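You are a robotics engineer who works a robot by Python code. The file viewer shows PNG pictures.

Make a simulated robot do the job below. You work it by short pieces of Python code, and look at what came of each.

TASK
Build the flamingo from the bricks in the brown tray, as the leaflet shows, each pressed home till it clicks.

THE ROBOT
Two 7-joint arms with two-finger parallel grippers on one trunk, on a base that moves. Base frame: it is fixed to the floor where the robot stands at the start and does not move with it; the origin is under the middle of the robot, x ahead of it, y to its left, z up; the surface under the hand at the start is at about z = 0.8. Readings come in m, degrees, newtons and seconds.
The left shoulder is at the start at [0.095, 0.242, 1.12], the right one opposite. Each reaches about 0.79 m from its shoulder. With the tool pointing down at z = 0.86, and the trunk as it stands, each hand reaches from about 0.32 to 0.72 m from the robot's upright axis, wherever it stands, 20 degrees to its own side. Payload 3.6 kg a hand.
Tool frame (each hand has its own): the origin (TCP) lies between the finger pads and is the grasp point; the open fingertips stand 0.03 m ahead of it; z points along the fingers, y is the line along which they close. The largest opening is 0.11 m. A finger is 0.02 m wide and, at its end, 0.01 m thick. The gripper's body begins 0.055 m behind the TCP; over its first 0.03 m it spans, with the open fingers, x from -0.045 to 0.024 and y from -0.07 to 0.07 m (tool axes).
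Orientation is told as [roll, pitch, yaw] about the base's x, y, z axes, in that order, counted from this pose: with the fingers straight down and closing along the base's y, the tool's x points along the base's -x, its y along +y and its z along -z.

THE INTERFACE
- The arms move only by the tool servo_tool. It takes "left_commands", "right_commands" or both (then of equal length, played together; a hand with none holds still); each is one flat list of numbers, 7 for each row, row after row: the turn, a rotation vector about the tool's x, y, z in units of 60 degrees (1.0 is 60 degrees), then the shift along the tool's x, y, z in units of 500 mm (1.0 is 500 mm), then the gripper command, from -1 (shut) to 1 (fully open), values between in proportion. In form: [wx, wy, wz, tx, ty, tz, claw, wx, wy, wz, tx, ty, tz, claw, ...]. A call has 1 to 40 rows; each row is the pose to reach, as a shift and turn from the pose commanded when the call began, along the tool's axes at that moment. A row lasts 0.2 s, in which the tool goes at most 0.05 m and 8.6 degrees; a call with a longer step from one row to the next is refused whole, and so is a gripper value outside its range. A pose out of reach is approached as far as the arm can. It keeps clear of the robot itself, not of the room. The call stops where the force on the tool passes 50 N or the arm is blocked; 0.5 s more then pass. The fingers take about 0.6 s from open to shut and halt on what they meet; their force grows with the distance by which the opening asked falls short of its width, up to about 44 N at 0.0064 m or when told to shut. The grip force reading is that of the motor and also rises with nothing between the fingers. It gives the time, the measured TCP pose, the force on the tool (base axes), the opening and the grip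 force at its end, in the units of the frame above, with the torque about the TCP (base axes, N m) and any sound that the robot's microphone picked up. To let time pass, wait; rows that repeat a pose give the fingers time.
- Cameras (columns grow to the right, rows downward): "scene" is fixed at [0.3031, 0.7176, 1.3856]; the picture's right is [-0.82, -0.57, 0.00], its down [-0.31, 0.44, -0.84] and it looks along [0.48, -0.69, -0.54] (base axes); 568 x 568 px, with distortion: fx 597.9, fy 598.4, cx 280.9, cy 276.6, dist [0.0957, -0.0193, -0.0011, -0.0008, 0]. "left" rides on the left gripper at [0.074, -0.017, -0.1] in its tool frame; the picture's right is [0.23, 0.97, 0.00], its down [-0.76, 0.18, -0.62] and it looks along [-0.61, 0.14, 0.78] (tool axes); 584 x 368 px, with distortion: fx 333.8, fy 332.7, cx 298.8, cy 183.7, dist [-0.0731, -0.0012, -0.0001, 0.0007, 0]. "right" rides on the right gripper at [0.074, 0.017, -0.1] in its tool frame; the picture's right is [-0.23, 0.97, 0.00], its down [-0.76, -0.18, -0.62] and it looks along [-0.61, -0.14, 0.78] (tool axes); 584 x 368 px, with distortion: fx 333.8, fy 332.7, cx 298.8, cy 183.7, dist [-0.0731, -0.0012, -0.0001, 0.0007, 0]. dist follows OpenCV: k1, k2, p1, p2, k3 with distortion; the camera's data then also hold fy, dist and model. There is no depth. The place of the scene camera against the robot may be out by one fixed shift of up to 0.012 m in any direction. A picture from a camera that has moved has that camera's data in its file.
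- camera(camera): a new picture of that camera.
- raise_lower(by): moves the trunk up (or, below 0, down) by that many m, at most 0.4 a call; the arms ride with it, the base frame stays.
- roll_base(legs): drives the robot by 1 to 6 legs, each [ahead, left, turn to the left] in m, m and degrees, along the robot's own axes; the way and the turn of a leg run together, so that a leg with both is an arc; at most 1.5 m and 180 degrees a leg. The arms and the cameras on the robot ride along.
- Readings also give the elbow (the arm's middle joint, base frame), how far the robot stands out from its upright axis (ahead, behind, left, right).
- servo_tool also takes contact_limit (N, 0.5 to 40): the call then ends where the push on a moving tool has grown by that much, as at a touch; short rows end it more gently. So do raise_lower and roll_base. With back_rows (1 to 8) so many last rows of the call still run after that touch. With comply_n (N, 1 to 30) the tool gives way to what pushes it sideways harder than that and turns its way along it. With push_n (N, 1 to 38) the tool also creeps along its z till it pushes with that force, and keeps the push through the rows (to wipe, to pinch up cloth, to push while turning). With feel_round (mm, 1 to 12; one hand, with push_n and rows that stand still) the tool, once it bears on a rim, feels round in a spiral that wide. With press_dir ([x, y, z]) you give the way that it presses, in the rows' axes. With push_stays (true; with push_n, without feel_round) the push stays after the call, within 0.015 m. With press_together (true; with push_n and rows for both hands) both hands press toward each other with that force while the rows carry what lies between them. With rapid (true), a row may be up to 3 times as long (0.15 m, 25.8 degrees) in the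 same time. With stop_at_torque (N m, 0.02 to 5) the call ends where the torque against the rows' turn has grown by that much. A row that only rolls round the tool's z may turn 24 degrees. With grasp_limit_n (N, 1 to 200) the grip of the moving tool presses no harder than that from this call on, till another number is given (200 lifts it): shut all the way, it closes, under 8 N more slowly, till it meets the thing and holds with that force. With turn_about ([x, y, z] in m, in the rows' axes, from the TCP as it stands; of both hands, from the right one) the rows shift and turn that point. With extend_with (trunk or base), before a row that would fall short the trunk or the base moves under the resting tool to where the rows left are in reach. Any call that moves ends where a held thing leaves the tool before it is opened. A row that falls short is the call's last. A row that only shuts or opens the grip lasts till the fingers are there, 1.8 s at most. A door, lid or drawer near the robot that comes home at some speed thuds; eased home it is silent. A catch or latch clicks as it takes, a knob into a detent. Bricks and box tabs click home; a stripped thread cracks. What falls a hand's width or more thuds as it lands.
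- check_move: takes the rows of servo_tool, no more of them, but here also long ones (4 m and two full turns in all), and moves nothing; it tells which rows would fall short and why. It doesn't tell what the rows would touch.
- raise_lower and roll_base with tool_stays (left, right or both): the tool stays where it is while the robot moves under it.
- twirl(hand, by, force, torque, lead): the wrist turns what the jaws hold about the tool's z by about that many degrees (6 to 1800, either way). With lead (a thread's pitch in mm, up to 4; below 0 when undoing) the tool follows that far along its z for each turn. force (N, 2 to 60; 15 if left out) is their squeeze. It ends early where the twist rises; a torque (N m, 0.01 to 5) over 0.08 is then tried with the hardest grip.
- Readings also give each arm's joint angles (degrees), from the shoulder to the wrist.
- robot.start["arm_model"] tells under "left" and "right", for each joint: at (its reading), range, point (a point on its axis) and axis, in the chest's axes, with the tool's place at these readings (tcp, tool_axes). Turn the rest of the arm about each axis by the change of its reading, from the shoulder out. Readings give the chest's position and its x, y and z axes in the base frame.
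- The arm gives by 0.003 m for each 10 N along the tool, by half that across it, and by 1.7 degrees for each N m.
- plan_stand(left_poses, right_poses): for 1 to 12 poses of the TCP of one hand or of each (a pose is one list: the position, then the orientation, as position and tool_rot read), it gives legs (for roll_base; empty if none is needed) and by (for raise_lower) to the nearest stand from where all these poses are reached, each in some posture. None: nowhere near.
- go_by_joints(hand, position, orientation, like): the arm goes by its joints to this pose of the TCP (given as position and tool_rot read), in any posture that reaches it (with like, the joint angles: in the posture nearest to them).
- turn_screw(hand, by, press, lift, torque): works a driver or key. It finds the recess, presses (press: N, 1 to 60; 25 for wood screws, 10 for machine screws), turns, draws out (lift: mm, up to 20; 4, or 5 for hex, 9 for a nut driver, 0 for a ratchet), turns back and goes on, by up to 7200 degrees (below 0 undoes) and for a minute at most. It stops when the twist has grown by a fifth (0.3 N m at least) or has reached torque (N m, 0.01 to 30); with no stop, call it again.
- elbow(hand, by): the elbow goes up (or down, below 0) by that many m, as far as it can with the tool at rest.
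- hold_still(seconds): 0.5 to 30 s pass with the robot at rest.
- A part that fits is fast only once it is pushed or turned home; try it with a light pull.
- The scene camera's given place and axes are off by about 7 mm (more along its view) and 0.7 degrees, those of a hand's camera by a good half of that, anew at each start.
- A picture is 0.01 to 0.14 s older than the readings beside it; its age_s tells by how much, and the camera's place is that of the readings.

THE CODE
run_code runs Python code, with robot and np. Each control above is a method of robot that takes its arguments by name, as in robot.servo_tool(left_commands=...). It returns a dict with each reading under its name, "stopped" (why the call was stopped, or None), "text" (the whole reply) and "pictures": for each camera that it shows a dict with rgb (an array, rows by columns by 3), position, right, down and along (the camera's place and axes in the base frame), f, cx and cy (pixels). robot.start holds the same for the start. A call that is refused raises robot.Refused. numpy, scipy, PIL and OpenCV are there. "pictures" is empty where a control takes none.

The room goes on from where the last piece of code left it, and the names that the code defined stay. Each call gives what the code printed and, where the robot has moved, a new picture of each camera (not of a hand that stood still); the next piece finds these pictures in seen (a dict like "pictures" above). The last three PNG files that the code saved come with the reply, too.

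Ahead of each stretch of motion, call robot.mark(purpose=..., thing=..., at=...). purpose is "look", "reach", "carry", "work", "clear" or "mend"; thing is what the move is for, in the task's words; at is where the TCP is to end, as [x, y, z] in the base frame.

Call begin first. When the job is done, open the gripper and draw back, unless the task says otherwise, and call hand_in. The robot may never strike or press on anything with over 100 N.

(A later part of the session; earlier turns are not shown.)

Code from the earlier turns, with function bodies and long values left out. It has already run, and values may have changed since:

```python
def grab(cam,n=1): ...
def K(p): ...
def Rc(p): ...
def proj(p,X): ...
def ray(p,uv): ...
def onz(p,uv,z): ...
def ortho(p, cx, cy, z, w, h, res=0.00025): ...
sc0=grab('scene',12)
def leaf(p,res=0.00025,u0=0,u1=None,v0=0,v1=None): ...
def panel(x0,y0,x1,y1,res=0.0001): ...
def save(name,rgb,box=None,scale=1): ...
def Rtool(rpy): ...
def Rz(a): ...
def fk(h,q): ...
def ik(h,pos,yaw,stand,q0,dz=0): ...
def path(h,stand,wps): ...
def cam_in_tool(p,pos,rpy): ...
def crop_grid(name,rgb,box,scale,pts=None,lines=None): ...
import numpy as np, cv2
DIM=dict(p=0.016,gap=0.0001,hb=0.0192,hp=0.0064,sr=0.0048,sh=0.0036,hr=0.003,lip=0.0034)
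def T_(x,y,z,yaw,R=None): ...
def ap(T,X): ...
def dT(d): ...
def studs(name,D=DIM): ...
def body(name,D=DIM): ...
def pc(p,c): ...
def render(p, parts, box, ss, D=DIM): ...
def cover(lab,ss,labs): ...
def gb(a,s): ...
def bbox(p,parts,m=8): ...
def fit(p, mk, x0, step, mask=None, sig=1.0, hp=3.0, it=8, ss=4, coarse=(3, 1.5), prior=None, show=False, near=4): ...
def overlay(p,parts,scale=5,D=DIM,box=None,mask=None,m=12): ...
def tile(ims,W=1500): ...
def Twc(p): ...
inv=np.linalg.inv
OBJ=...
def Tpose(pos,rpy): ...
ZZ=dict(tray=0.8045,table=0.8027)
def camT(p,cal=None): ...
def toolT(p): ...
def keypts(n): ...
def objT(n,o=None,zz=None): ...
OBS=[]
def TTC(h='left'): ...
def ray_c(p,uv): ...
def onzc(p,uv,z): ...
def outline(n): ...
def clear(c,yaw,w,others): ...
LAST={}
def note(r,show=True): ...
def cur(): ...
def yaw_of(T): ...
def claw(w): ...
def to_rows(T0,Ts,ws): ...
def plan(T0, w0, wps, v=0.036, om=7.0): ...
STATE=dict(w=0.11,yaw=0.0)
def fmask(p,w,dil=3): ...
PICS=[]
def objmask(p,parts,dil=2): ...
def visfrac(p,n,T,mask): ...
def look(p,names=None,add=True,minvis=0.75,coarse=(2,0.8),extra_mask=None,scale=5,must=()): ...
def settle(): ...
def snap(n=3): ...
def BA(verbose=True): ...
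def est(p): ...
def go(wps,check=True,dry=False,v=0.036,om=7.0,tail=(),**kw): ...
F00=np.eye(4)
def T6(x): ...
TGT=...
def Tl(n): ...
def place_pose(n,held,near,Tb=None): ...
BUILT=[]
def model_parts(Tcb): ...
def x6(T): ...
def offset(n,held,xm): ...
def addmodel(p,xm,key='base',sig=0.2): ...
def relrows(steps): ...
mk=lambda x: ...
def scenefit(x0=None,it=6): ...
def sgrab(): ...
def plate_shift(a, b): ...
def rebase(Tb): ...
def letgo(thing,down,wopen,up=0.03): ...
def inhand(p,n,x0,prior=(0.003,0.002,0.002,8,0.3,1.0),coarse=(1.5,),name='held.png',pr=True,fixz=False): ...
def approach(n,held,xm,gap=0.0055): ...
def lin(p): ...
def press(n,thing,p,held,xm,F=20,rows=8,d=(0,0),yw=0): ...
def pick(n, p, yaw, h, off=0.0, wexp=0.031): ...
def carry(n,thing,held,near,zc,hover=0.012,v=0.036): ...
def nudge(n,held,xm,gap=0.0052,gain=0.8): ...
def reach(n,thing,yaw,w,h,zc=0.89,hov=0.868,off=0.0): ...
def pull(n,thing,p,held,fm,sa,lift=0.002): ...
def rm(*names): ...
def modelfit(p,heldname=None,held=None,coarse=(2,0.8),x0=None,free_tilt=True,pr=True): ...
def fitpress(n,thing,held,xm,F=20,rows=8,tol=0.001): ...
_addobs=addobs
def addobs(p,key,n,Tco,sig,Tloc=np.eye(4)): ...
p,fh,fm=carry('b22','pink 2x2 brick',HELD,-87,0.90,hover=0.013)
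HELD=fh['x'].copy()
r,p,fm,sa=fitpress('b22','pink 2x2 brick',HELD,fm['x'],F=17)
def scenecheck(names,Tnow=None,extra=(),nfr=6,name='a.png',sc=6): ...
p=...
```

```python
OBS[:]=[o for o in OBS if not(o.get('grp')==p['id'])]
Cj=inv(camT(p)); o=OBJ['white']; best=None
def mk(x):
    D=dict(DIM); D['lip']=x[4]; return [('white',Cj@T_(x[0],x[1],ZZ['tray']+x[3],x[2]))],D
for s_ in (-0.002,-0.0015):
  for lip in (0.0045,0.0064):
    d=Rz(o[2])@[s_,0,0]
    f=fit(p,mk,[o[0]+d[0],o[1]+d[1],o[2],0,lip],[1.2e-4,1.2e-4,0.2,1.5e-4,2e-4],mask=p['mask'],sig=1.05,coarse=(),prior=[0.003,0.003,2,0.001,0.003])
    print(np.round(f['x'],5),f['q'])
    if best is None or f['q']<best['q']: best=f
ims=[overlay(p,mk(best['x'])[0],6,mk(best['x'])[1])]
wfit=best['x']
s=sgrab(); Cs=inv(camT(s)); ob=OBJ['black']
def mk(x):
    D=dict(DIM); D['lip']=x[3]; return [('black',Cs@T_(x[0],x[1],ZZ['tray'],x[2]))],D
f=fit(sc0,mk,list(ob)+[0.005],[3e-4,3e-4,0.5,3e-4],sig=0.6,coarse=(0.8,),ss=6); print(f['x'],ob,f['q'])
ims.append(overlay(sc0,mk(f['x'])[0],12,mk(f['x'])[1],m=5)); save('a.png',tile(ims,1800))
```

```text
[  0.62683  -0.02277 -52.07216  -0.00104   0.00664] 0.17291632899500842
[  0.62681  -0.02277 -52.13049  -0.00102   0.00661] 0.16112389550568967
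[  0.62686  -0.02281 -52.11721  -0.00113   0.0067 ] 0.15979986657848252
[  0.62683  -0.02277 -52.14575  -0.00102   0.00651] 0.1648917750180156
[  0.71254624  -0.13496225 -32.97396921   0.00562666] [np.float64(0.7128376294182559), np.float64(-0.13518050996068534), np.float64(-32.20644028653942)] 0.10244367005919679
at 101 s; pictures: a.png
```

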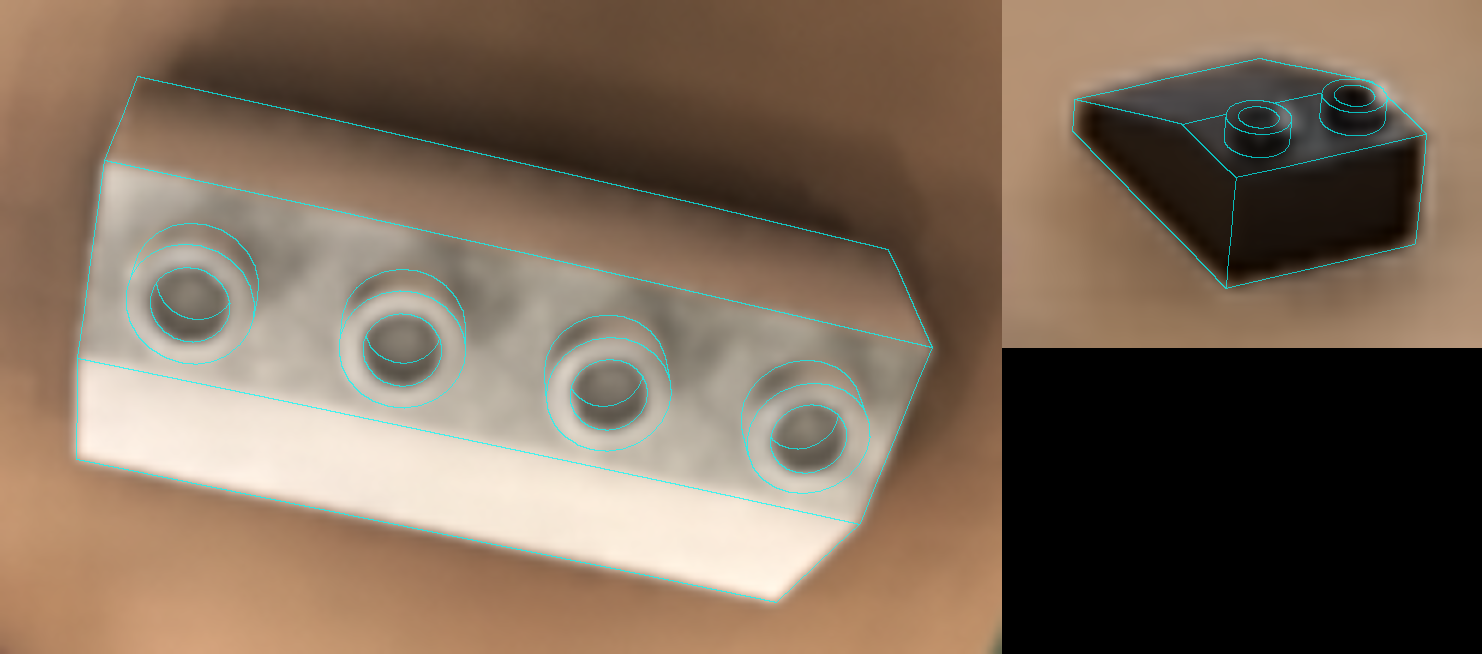

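```python
DIM['lip']=0.0062
OBS[:]=[o for o in OBS if not(o['key'] in('white','black') and o['p']['cam']!='scene')]
_addobs(p,'white','white',Cj@T_(wfit[0],wfit[1],ZZ['tray']+wfit[3],wfit[2]),0.3); OBS[-1]['grp']=p['id']; BA(); print(OBJ['white'],est(p)[:3,3])
def carry(n,thing,held,near,zc,hover=0.012,v=0.036,side=(0,0)):
    q=place_pose(n,held,near); c=STATE['T'][:3,3]; y0=STATE['yaw']; print('place at',q)
    robot.mark(purpose='carry',thing=thing,at=[float(v_) for v_ in q[:3]])
    q[:3]+=Rz(q[3])@[side[0],side[1],0]
    u=q[:2]-c[:2]; Ld=np.linalg.norm(u); u/=Ld; zt=max(zc,q[2]+hover+0.022)
    a=c[:2]+u*min(0.06,Ld*0.25); b=q[:2]-u*min(0.085,Ld*0.35); dy=q[3]-y0
    wps=[(c[0]+u[0]*0.002,c[1]+u[1]*0.002,c[2]+0.034,y0,0),(a[0],a[1],zc+(zt-zc)*0.3,y0+dy*0.25,0),(b[0],b[1],zt,y0+dy*0.88,0),(q[0]-u[0]*0.005,q[1]-u[1]*0.005,q[2]+hover+0.012,q[3],0),(q[0],q[1],q[2]+hover,q[3],0)]
    r=go(wps,v=v); assert not r['stopped']
    p=snap(); fh=inhand(p,n,held,name=None,fixz=True); fm=modelfit(p,n,fh['x']); offset(n,fh['x'],fm['x'])
    save('a.png',tile([fm['im'],fh['im']],2100)); return p,fh,fm
HELD=pick('white',p,OBJ['white'][2],0.0355,off=-0.001,wexp=0.063)
p,fh,fm=carry('white','white slope',HELD,90,0.90,hover=0.030,side=(0.0015,0)); inhand(p,'white',HELD,name=None); rm('fit.png')
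```

```text
left cam [-2.7  -1.34  5.91] [-0.06 -0.14 -0.22] sd [0.25 0.22 0.36] [0.07 0.08 0.07] z [0.8009 0.7966]
rms []
pose corr [-0.51  0.75 -1.  ] [-0.   -0.01 -0.02]
[np.float64(0.6277571850978779), np.float64(-0.02273933338227772), np.float64(-52.09734305025485)] [ 0.62760535 -0.02207364  0.86679261]
t 103.6 [0.6268, -0.0215, 0.8363] [-0.3, 0.1, -52.1] F [-0.1, 0.6, 0.7] M [0.0, -0.04, 0.02] w 0.0625 44.3 stopped None ["left joints allow a turn about the tool's z of: [210.0, -130.0]"]
height from picture -34.92 from command -35.5
held white  [  1.42   0.25 -34.94] [-0.13  0.12 -0.76] q 0.22
held white (z fixed) [  1.7    0.36 -35.5 ] [-0.15  0.    0.  ] q 0.27
place at [ 0.64263005  0.29303793  0.90247617 93.73530623]
t 109.0 [0.6413, 0.2929, 0.9316] [0.1, -0.2, 93.4] F [0.3, -0.3, 0.0] M [0.01, 0.04, -0.02] w 0.0625 44.0 stopped None ["left joints allow a turn about the tool's z of: [330.0, -90.0]"]
held white (z fixed) [  1.35   0.31 -35.5 ] [-0.14  0.    0.  ] q 0.3
model d [ 2.71  0.83 -0.22] [0.56 0.07 0.07] q 0.22 0.22
target minus held (hand frame) mm [  1.69  -0.18 -28.14] yaw 0.96 tilt held [0. 0.] tilt model [ 0.21 -0.16]
held white  [  1.07   0.38 -34.58] [ 0.03  0.37 -0.8 ] q 0.29
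at 109 s; pictures: scene, left, held.png, a.png
```

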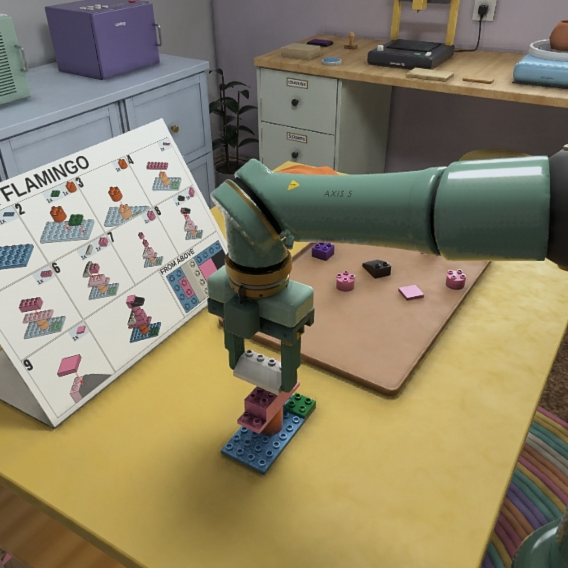

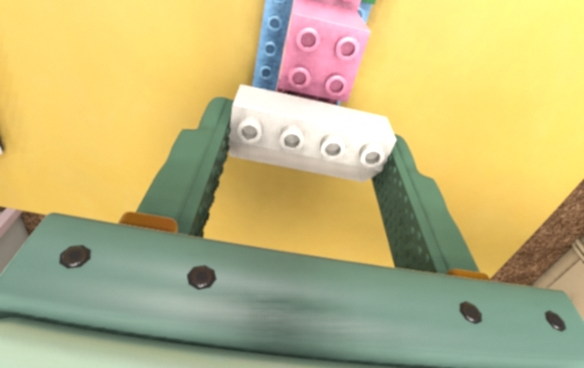

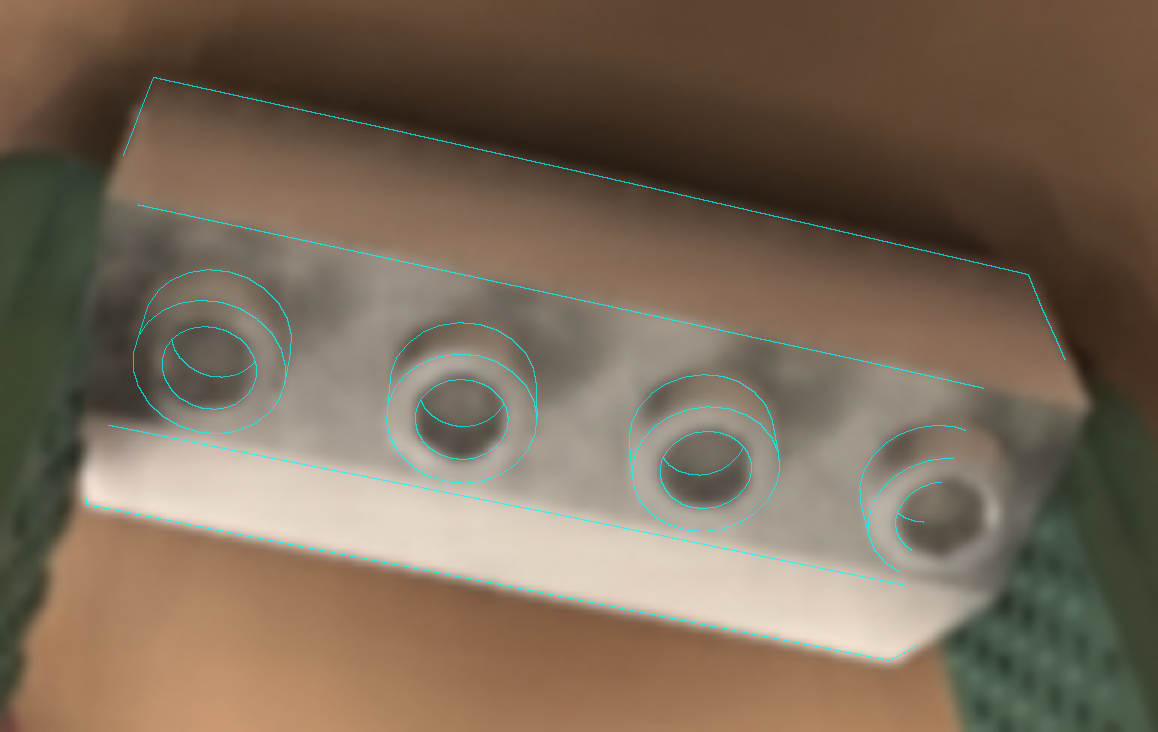

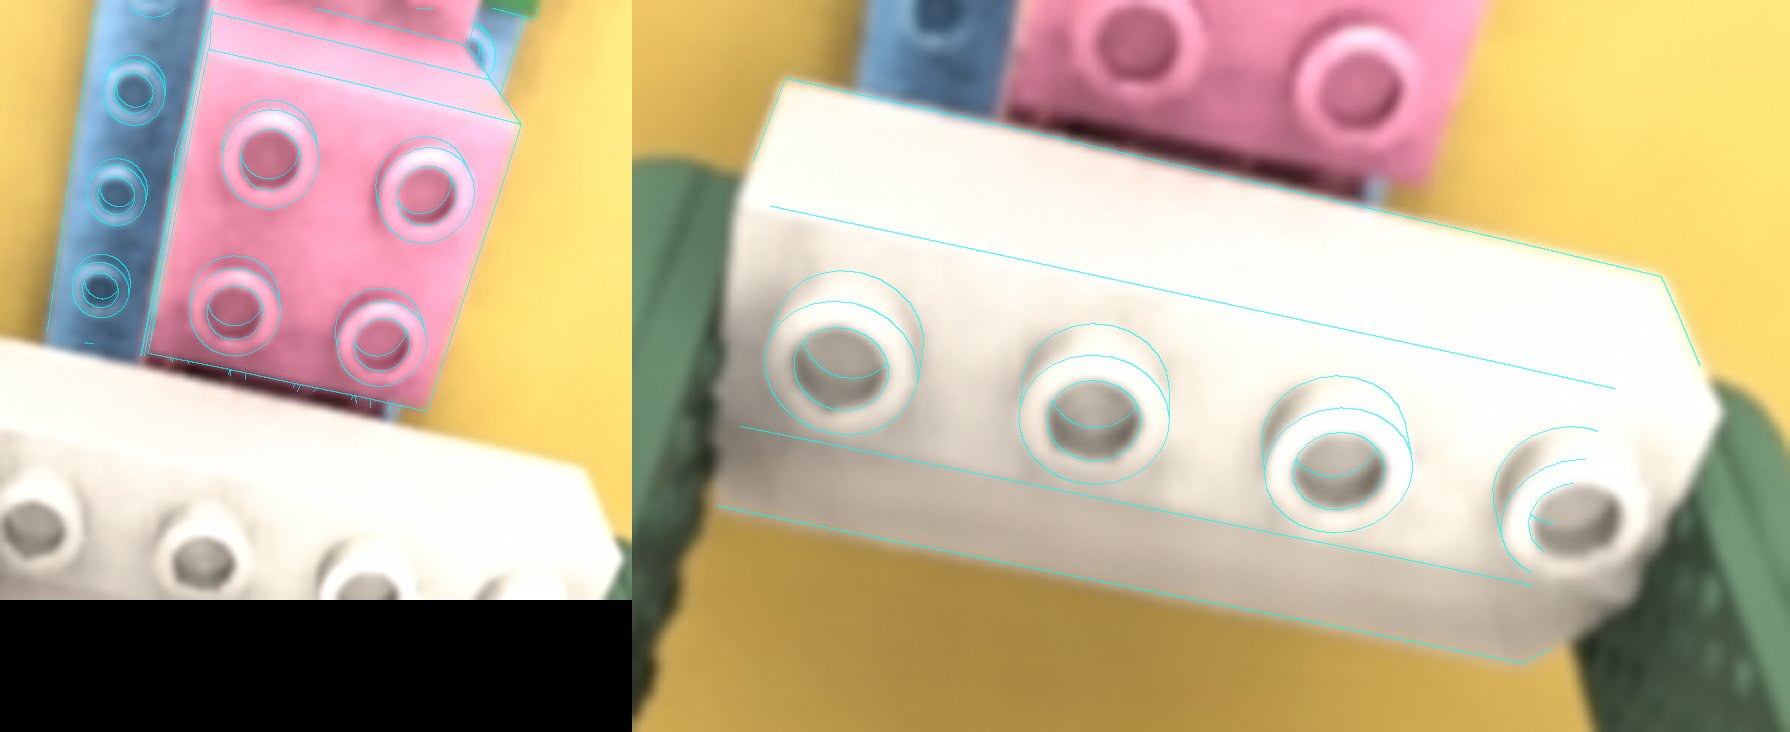

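```python
HELD=np.array([0.00115,0.0003,-0.0350,-0.1,0,0])
def approach2(n,held,xm,side,gap=0.0068):
    d,yw=offset(n,held,xm); dz=d[2]+gap
    sh=d[:2]-((Rz(yw)@held[:3])[:2]-held[:2])+side
    r=note(robot.servo_tool(left_commands=relrows([(sh[0],sh[1],dz*k,yw,0) for k in (0.1,0.3,0.6,0.85,1.0)])))
    x0=x6(inv(T_(sh[0],sh[1],dz,yw))@T6(xm))
    p=snap(); fm=modelfit(p,n,held,x0=x0,coarse=(1.5,0.8)); offset(n,held,fm['x']); save('a.png',fm['im']); return p,fm
p,fm=approach2('white',HELD,fm['x'],np.array([0.0013,0])); inhand(p,'white',HELD,name=None,fixz=True);
```

```text
target minus held (hand frame) mm [  1.89  -0.18 -28.64] yaw 0.92 tilt held [0. 0.] tilt model [ 0.21 -0.16]
t 110.5 [0.6424, 0.2976, 0.9096] [0.2, -0.3, 94.4] F [0.5, -0.5, -0.2] M [0.04, 0.01, -0.04] w 0.0625 44.0 stopped None ["left joints allow a turn about the tool's z of: [330.0, -90.0]"]
model d [-0.68  0.16 -0.09] [-0.11 -0.06  0.13] q 0.2 0.2
target minus held (hand frame) mm [-2.09  0.09 -6.86] yaw -0.11 tilt held [0. 0.] tilt model [ 0.16 -0.06]
held white (z fixed) [  1.     0.25 -35.  ] [-0.29  0.    0.  ] q 0.47
at 110 s; pictures: scene, left, a.png
```

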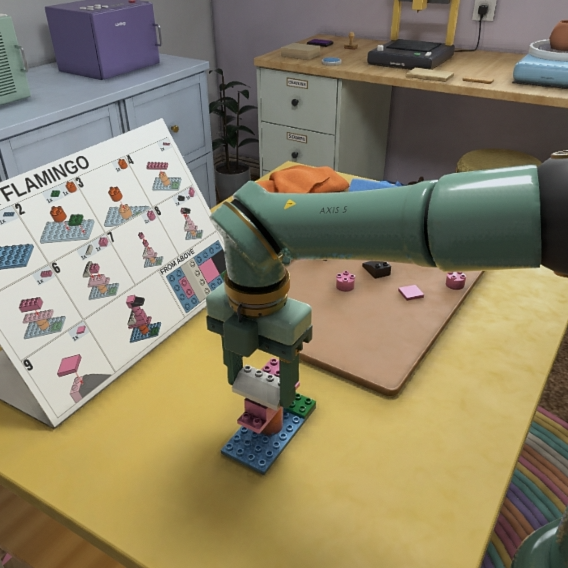

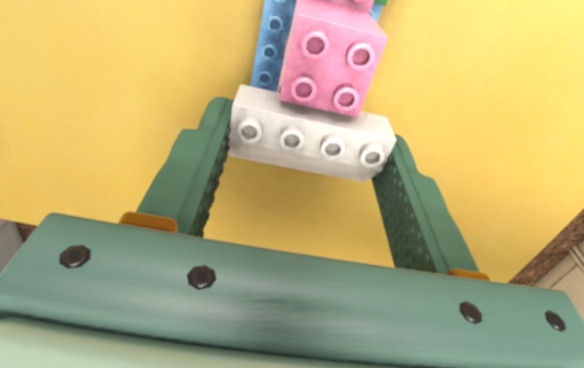

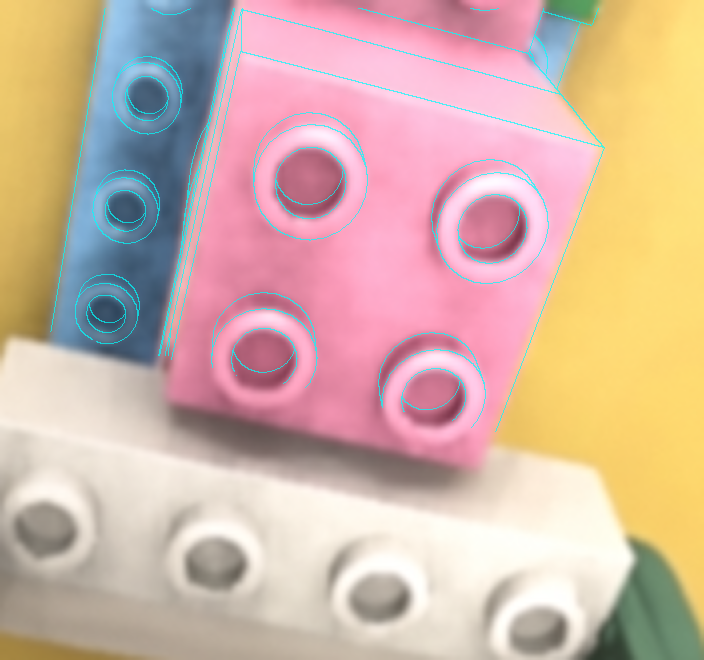

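```python
p,fm=nudge('white',HELD,fm['x'],gap=0.0055,gain=0.9)
d,yw=offset('white',HELD,fm['x'])
if np.abs(d[:2]).max()<0.0011: r,p,fm,sa=press('white','white slope',p,HELD,fm['x'],17,8,d=d[:2]*0.7,yw=yw*0.5)
```

```text
target minus held (hand frame) mm [-2.09  0.09 -6.86] yaw -0.11 tilt held [0. 0.] tilt model [ 0.16 -0.06]
t 111.1 [0.641, 0.2965, 0.9081] [0.2, -0.3, 94.4] F [-0.3, -0.3, 0.2] M [0.03, -0.01, -0.02] w 0.0625 43.6 stopped None ["left joints allow a turn about the tool's z of: [330.0, -90.0]"]
model d [-0.19 -0.3  -0.55] [-0.09 -0.04  0.16] q 0.21 0.21
target minus held (hand frame) mm [-0.34 -0.31 -6.07] yaw -0.1 tilt held [0. 0.] tilt model [ 0.16 -0.12]
target minus held (hand frame) mm [-0.34 -0.31 -6.07] yaw -0.1 tilt held [0. 0.] tilt model [ 0.16 -0.12]
t 112.8 [0.6406, 0.2955, 0.9037] [-0.2, 0.1, 94.4] F [-1.4, 0.8, 14.8] M [0.0, -0.11, -0.06] w 0.0625 44.0 stopped None ['left_mean force: [-0.76, 0.99, 13.58]', "left joints allow a turn about the tool's z of: [320.0, -90.0]", 'heard: click']
held white (z fixed) [  1.01   0.24 -35.  ] [-0.35  0.    0.  ] q 0.54
model d [-0.26  0.57  0.26] [ 0.04  0.11 -0.12] q 0.22 0.21
target minus held (hand frame) mm [-0.29  0.01  0.22] yaw 0.19 tilt held [0. 0.] tilt model [-0.1  -0.26]
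at 113 s; pictures: scene, left, a.png
```

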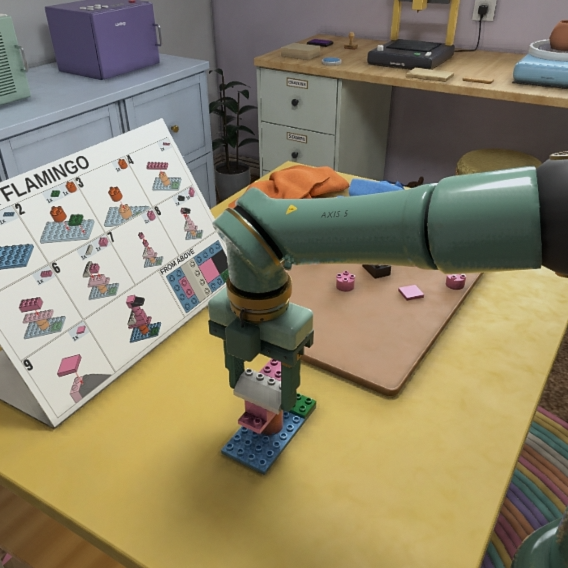

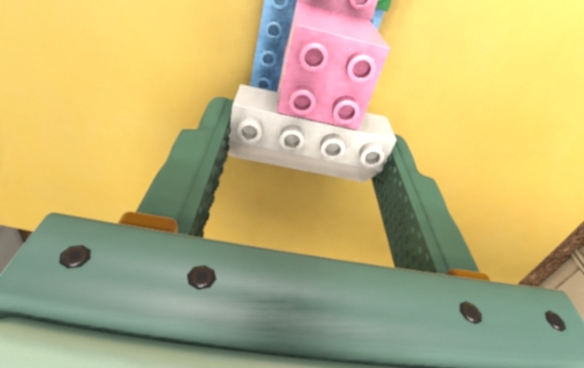

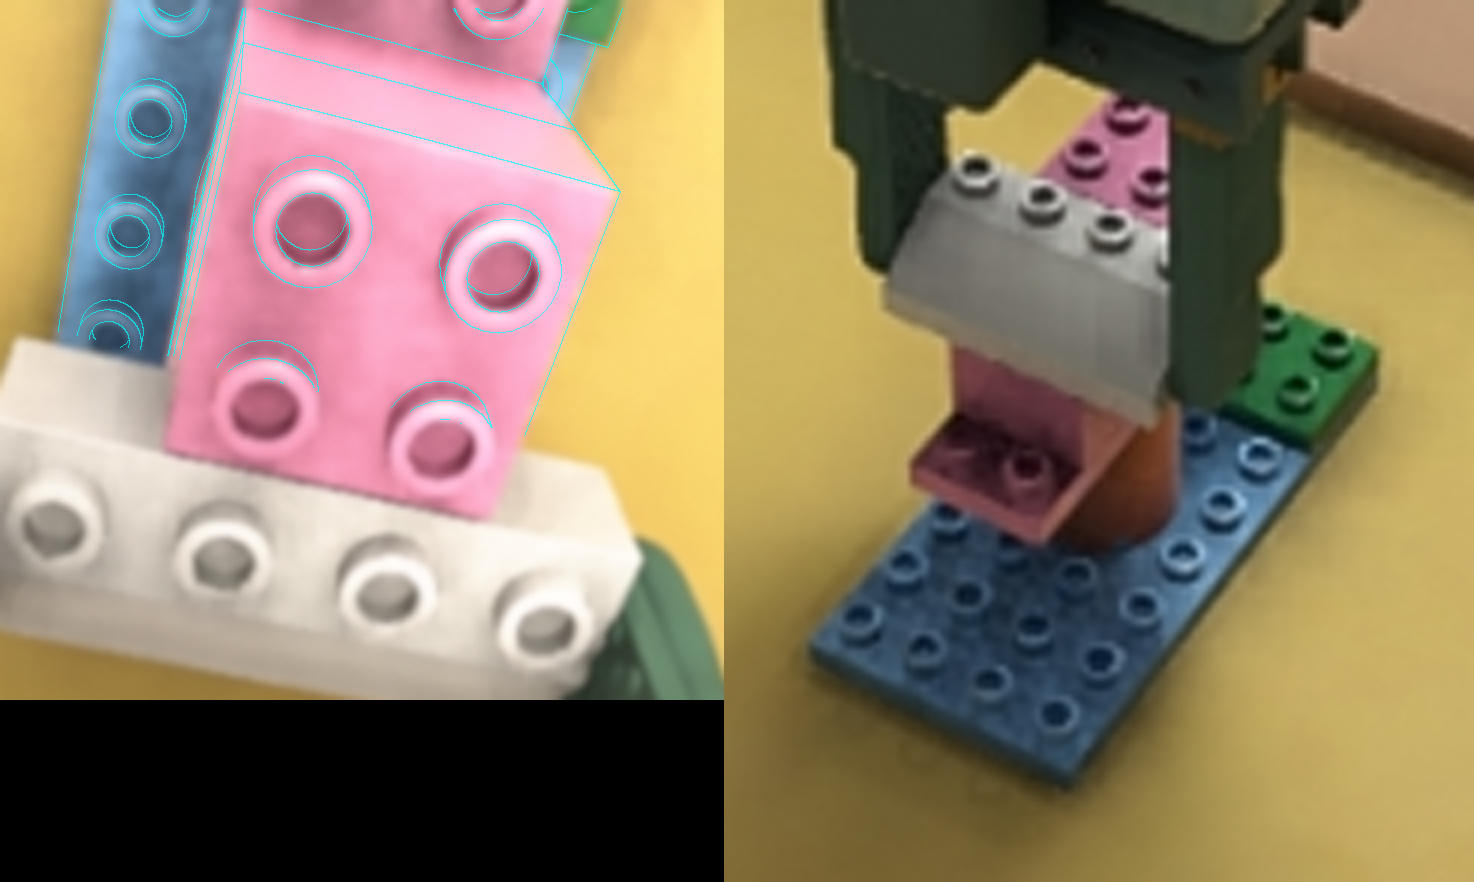

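```python
if pull('white','white slope',p,HELD,fm,sa,lift=0.0025):
    letgo('white slope',0.002,0.075,up=0.032)
    p=reach('prA','first pink round brick',OBJ['prA'][2]+90,0.046,0.039,zc=0.895)
```

```text
t 113.7 [0.6428, 0.2948, 0.903] [0.1, 0.0, 94.4] F [-0.2, 0.3, -1.6] M [0.02, 0.01, -0.04] w 0.0625 44.1 stopped None ["left joints allow a turn about the tool's z of: [330.0, -90.0]"]
model d [ 0.2  -0.05 -0.74] [ 0.05 -0.21 -0.13] q 0.24 0.22
plate shift px [-0.13 -0.43] up mm 0.76 cc 0.93
CHECK
at 114 s; pictures: scene
```

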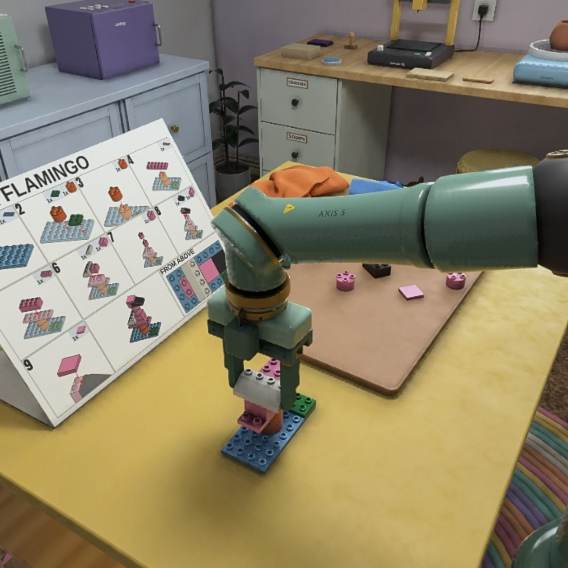

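```python
def moved(a,b,box):
    g=lambda s:(lambda I:(I-gb(I,4)))(np.ascontiguousarray(s['rgb'][box[1]:box[3],box[0]:box[2]].mean(-1)).astype(np.float32))
    Wm=np.eye(2,3,dtype=np.float32); cc,Wm=cv2.findTransformECC(g(a),g(b),Wm,cv2.MOTION_TRANSLATION,(3,50,1e-5),None,3)
    return Wm[:,2].round(2),round(cc,3)
a,b=PICS[-2],PICS[-1]
print('2x2',moved(a,b,(290,40,375,115)),'white',moved(a,b,(240,120,385,165)),'base',moved(a,b,(255,5,282,80)))
save('a.png',np.hstack([crop_grid(None,q['rgb'],(220,0,410,190),5) for q in (a,b)]))
```

```text
2x2 (array([-0.02, -0.02], dtype=float32), 0.998) white (array([-0.01,  0.03], dtype=float32), 0.997) base (array([ 0.05, -0.  ], dtype=float32), 0.992)
at 114 s; pictures: a.png
```

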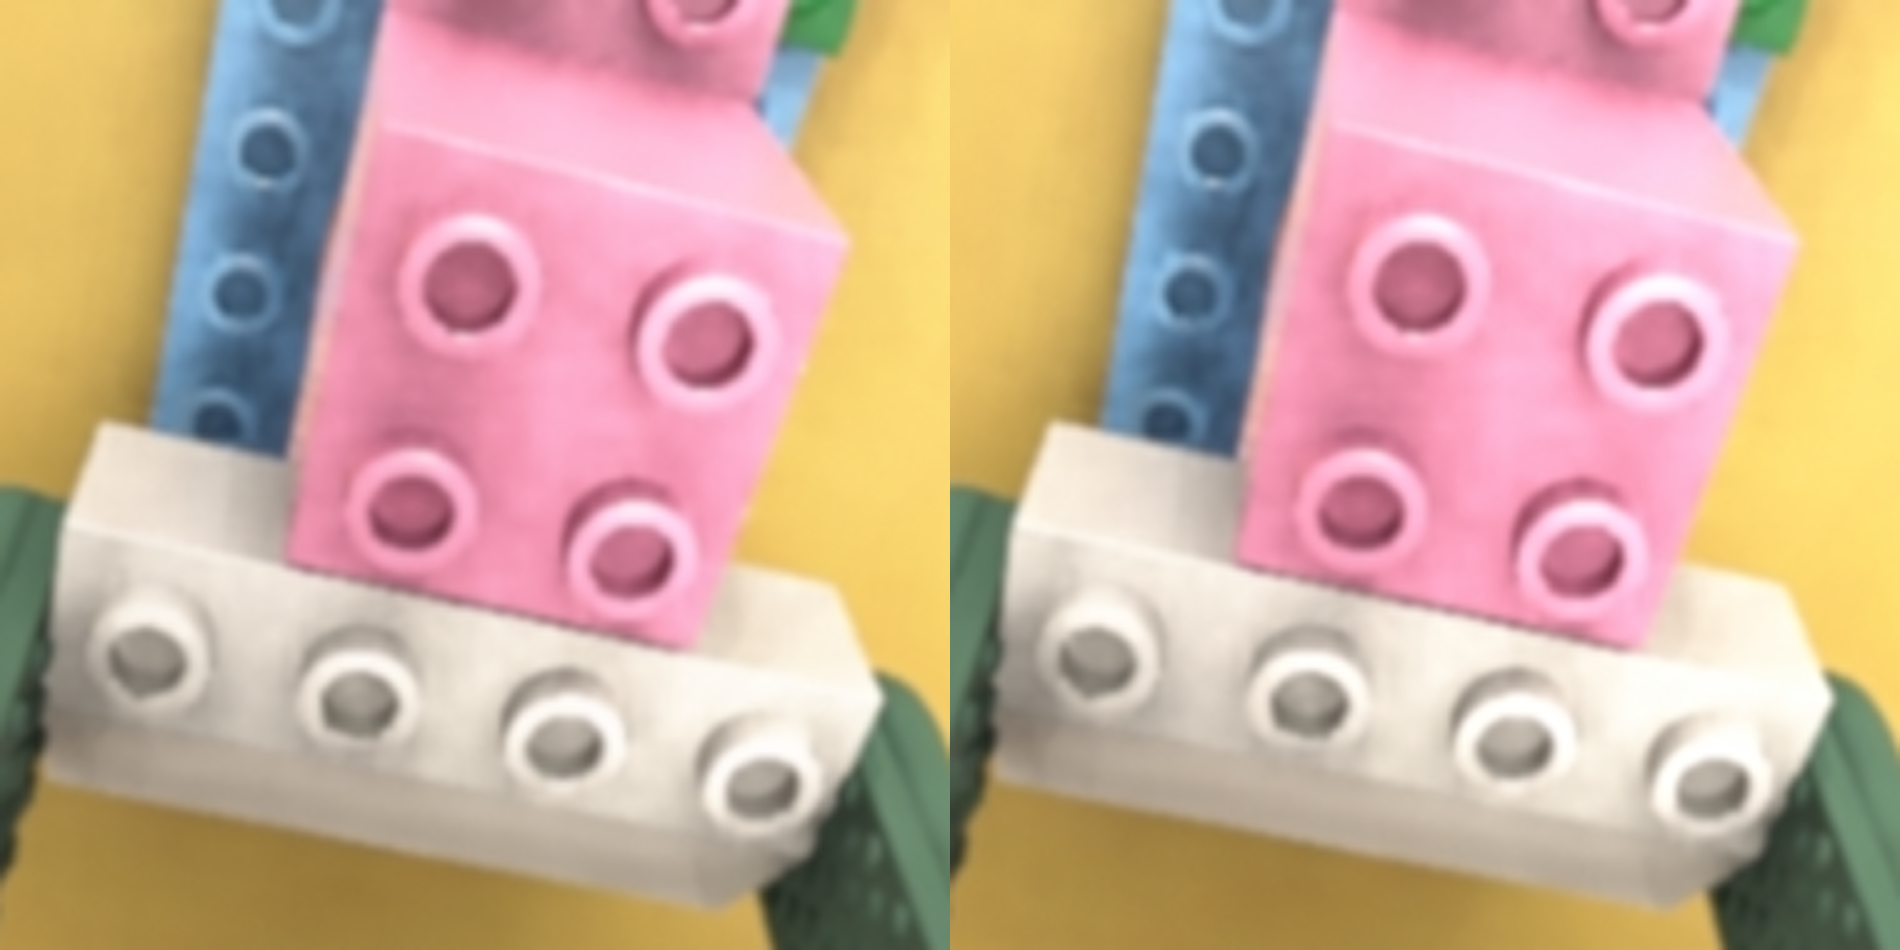

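```python
BUILT.append('white')
def pull(n,thing,p,held,fm,sa,lift=0.0025):
    F=LAST['left_ft_force'][2]; u=F/2500+lift; c=toolT(p)[:3,3]
    robot.mark(purpose='work',thing=thing,at=[float(c[0]),float(c[1]),float(c[2]+lift)])
    r=note(robot.servo_tool(left_commands=relrows([(0,0,u*0.4,0,0),(0,0,u*0.8,0,0),(0,0,u,0,0)])))
    p2=snap(); up=plate_shift(sa,sgrab())
    Cj=inv(TTC())@F00; m=(fm['m']&~objmask(p,model_parts(Cj@T6(fm['x'])),1)).astype(np.uint8)
    g=lambda s:(lambda I:(I-gb(I,4)))(s['rgb'].mean(-1).astype(np.float32))
    Wm=np.eye(2,3,dtype=np.float32); cc,Wm=cv2.findTransformECC(g(p),g(p2),Wm,cv2.MOTION_TRANSLATION,(3,50,1e-5),m,3)
    ok=np.abs(Wm[:,2]).max()<0.35 and cc>0.9 and LAST['left_ft_force'][2]<2; print('model in hand picture moved px',Wm[:,2].round(2),round(cc,3),'holds' if ok else 'CHECK')
    T=toolT(p2); Tb=T@F00@T6(fm['x'])
    rebase(Tb); T=T.copy(); T[2,3]+=ZZ['table']+0.0015-Tb[2,3]; STATE['T']=T; STATE['yaw']=yaw_of(T)+360*round((STATE['yaw']-yaw_of(T))/360)
    if ok: BUILT.append(n)
    return ok
letgo('white slope',0.0015,0.075,up=0.032)
p=reach('prA','first pink round brick',OBJ['prA'][2]+90,0.046,0.039,zc=0.895)
```

```text
t 115.4 [0.6419, 0.2936, 0.9369] [0.2, 0.0, 94.5] F [0.1, 0.1, -0.1] M [0.02, 0.01, 0.03] w 0.0746 0.1 stopped None ["left joints allow a turn about the tool's z of: [330.0, -90.0]"]
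t 118.7 [0.7317, -0.0585, 0.8704] [-0.3, 0.0, 72.3] F [-0.1, -0.7, 0.1] M [0.01, -0.03, 0.02] w 0.0463 0.0 stopped None ["left joints allow a turn about the tool's z of: [340.0, -10.0]"]
prA d mm [-1.62  2.   -2.16] dyaw 0.01 q 0.22 vis 1.0
tile d mm [-1.54  1.22 -1.87] dyaw 0.0 q 0.05 vis 0.55
left cam [-2.71 -1.36  5.8 ] [-0.06 -0.14 -0.21] sd [0.25 0.22 0.37] [0.07 0.08 0.07] z [0.8009 0.7966]
rms []
pose corr [ 0.9  -1.84 -1.46] [-0.03  0.01  0.09]
[ 0.73418923 -0.05963991  0.86908361] [np.float64(0.7311660687891142), np.float64(-0.0567786799638211), np.float64(-17.753048990548027)]
at 119 s; pictures: scene, left, fit.png
```

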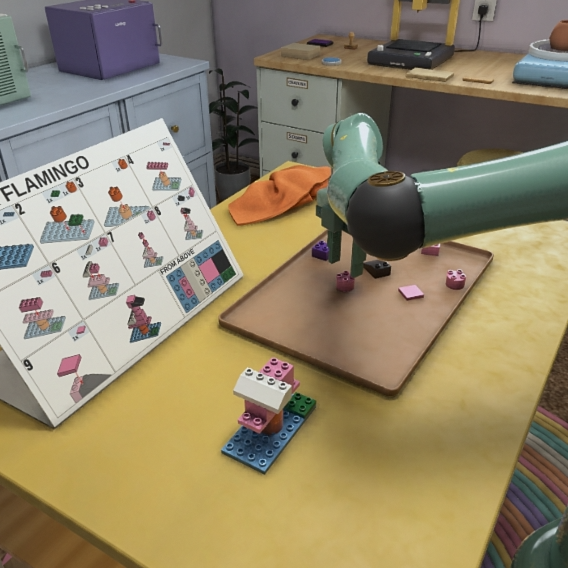

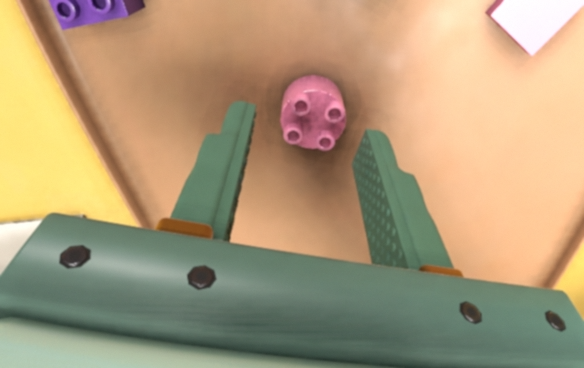

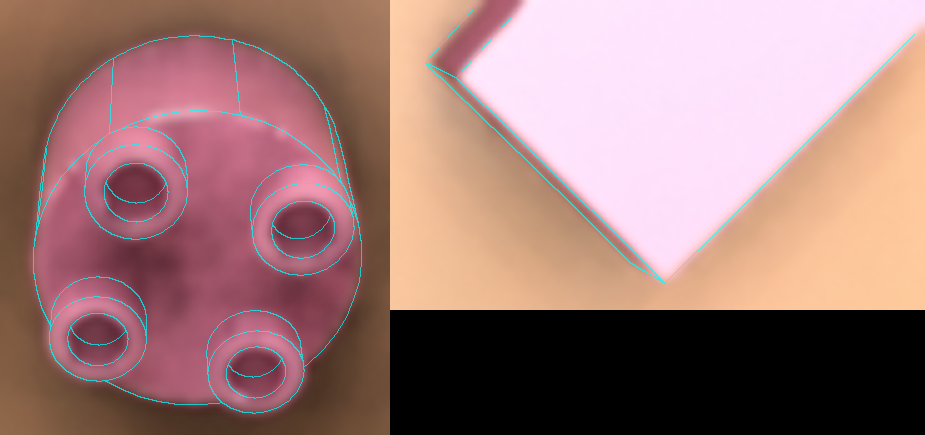

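```python
HELD=pick('prA',p,OBJ['prA'][2]+90,0.039); HELD[2]+=0.0006
p,fh,fm=carry('prA','first pink round brick',HELD,90,0.90,hover=0.014); inhand(p,'prA',HELD,name=None); rm('fit.png','held.png')
```

```text
t 120.5 [0.7284, -0.0556, 0.8417] [0.0, 0.3, 72.4] F [0.0, -0.2, 0.2] M [-0.05, 0.03, 0.0] w 0.03 44.2 stopped None ["left joints allow a turn about the tool's z of: [330.0, -10.0]"]
tile d mm [-1.9   1.87  0.68] dyaw -0.01 q 0.05 vis 0.45
left cam [-2.71 -1.37  5.7 ] [-0.06 -0.14 -0.21] sd [0.25 0.22 0.38] [0.07 0.08 0.07] z [0.801  0.7967]
rms []
pose corr [ 1.   -1.9   0.83] [ 0.02 -0.   -0.03]
height from picture -38.29 from command -39.0
held prA  [  1.     0.32 -38.49] [-90.5    0.78  -0.01] q 0.29
held prA (z fixed) [  0.87   0.37 -38.65] [-90.5   0.    0. ] q 0.31
place at [ 0.64407014  0.26518466  0.92435621 94.74070477]
t 123.6 [0.6406, 0.2639, 0.9386] [0.1, 0.1, 94.7] F [0.0, 0.1, -0.4] M [-0.01, -0.01, 0.01] w 0.03 44.2 stopped None ["left joints allow a turn about the tool's z of: [340.0, -80.0]"]
held prA (z fixed) [  0.47   0.37 -38.05] [-90.34   0.     0.  ] q 0.51
model d [-1.77 -2.13  0.05] [ 0.03  0.03 -0.18] q 0.3 0.29
target minus held (hand frame) mm [ -0.58  -3.57 -13.66] yaw 0.01 tilt held [0. 0.] tilt model [ 0.08 -0.13]
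held prA  [  0.82   0.4  -37.97] [-90.37   1.04   0.15] q 0.49
at 124 s; pictures: scene, left, a.png
```

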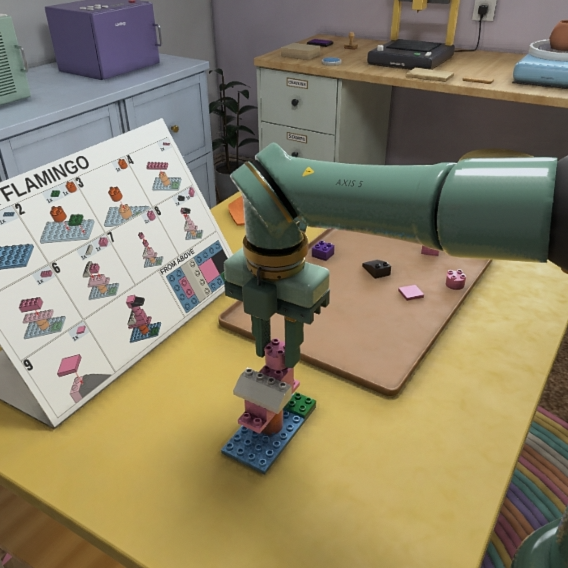

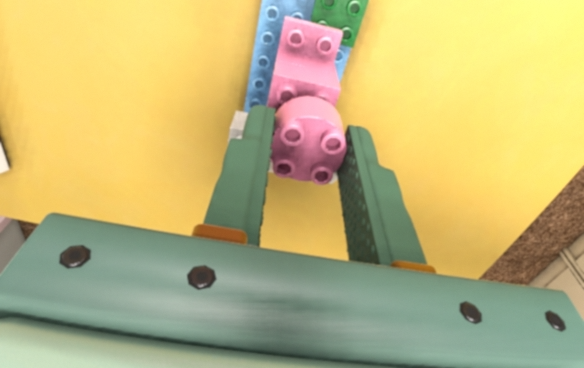

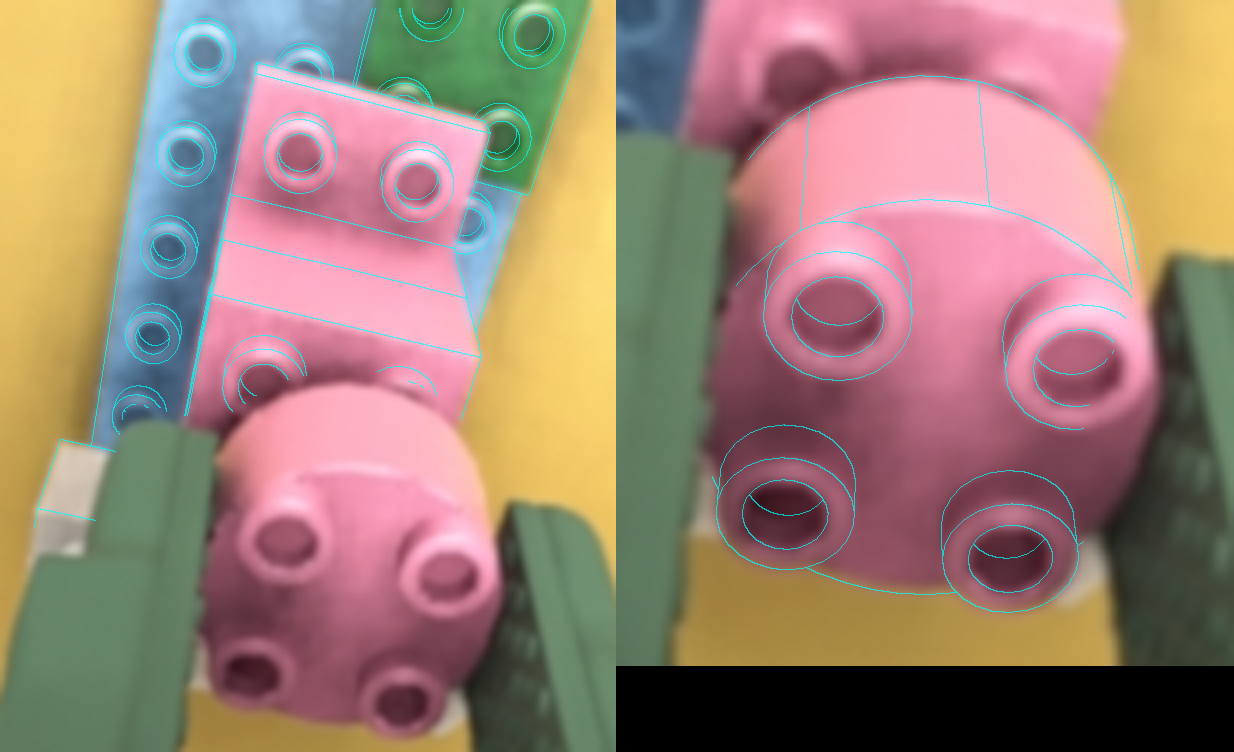

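```python
HELD=fh['x'].copy()
r,p,fm,sa=fitpress('prA','first pink round brick',HELD,fm['x'],F=17)
```

```text
target minus held (hand frame) mm [ -0.58  -3.57 -13.66] yaw 0.01 tilt held [0. 0.] tilt model [ 0.08 -0.13]
t 124.4 [0.6448, 0.2637, 0.9318] [0.0, 0.1, 94.7] F [0.2, 0.4, 0.2] M [0.01, 0.01, 0.05] w 0.03 43.8 stopped None ["left joints allow a turn about the tool's z of: [340.0, -80.0]"]
model d [-0.44  0.54  0.28] [-0.04 -0.   -0.35] q 0.29 0.27
target minus held (hand frame) mm [-0.37  0.44 -6.2 ] yaw -0.04 tilt held [0. 0.] tilt model [ 0.01 -0.18]
target minus held (hand frame) mm [-0.37  0.44 -6.2 ] yaw -0.04 tilt held [0. 0.] tilt model [ 0.01 -0.18]
target minus held (hand frame) mm [-0.37  0.44 -6.2 ] yaw -0.04 tilt held [0. 0.] tilt model [ 0.01 -0.18]
t 126.2 [0.6448, 0.2636, 0.9257] [-0.3, -0.2, 94.7] F [-0.6, 1.0, 16.9] M [0.1, 0.09, 0.02] w 0.03 44.2 stopped None ['left_mean force: [-0.12, 0.6, 13.77]', "left joints allow a turn about the tool's z of: [330.0, -90.0]", 'heard: click']
held prA (z fixed) [  0.38   0.31 -38.05] [-90.35   0.     0.  ] q 0.41
model d [ 0.82 -0.61  0.42] [-0.09  0.12  0.07] q 0.26 0.26
target minus held (hand frame) mm [ 0.38 -0.19  0.39] yaw -0.12 tilt held [0. 0.] tilt model [-0.06 -0.08]
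at 126 s; pictures: scene, left, a.png
```

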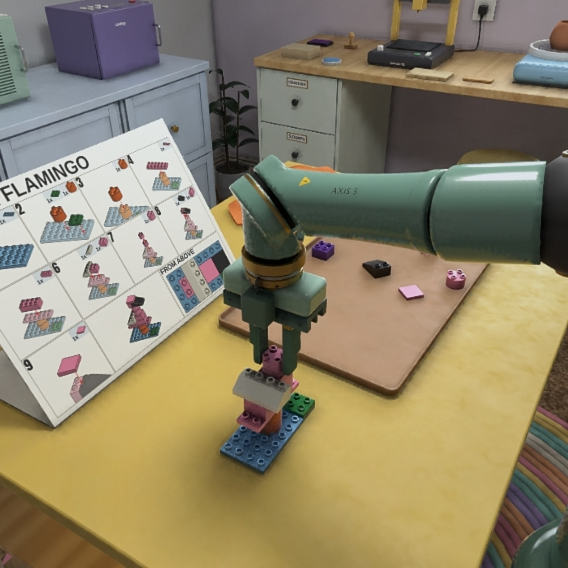

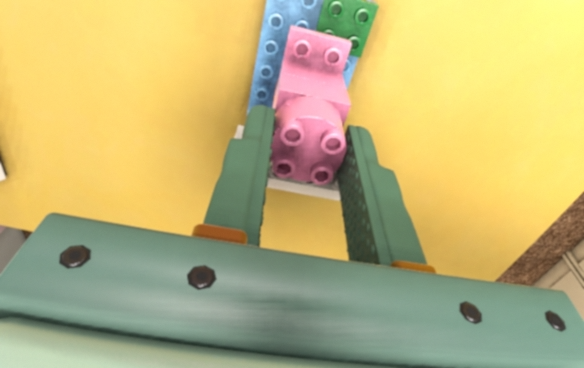

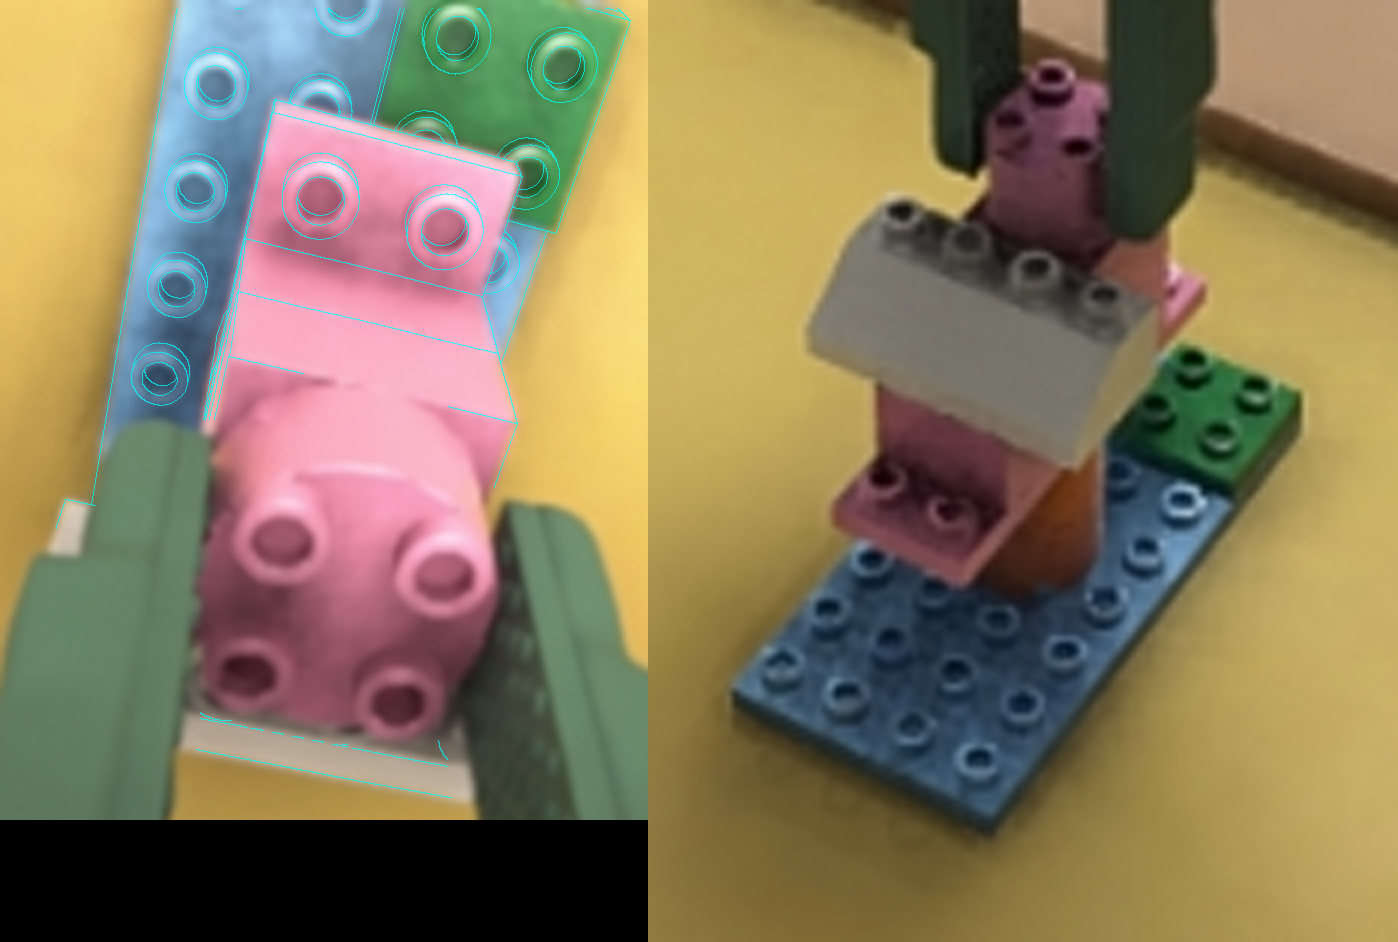

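```python
if pull('prA','first pink round brick',p,HELD,fm,sa):
    letgo('first pink round brick',0.0015,0.044,up=0.028)
    p=reach('prB','second pink round brick',3,0.045,0.039,zc=0.895)
```

```text
t 127.1 [0.6442, 0.2639, 0.9273] [0.1, 0.2, 94.7] F [1.0, 0.0, -0.4] M [-0.02, 0.01, -0.01] w 0.03 44.2 stopped None ["left joints allow a turn about the tool's z of: [340.0, -80.0]"]
plate shift px [ 0.34 -0.9 ] up mm 1.6 cc 0.9
model in hand picture moved px [-0.05 -0.06] 0.996 holds
t 128.9 [0.644, 0.2622, 0.9563] [0.0, 0.1, 94.7] F [0.4, -0.3, 0.1] M [-0.04, 0.0, 0.05] w 0.0443 0.0 stopped None ["left joints allow a turn about the tool's z of: [340.0, -80.0]"]
t 132.9 [0.5787, -0.1727, 0.8698] [0.1, 0.2, 3.3] F [0.2, -0.8, -0.2] M [0.01, -0.01, 0.01] w 0.0443 0.1 stopped None ["left joints allow a turn about the tool's z of: [330.0, -30.0]"]
b12 d mm [-0.96  1.14  1.5 ] dyaw -0.07 q 0.07 vis 0.57
prB d mm [-0.01  0.89  0.44] dyaw -0.38 q 0.32 vis 1.0
left cam [-2.71 -1.36  5.69] [-0.06 -0.14 -0.21] sd [0.25 0.22 0.38] [0.06 0.07 0.07] z [0.801  0.7967]
rms []
pose corr [ 0.   -0.77  0.52] [-0.    0.01 -0.01]
[ 0.58047276 -0.17351429  0.86900308] [np.float64(0.5782006506823071), np.float64(-0.16974522218980867), np.float64(40.41179121833566)]
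at 133 s; pictures: scene, left, fit.png
```

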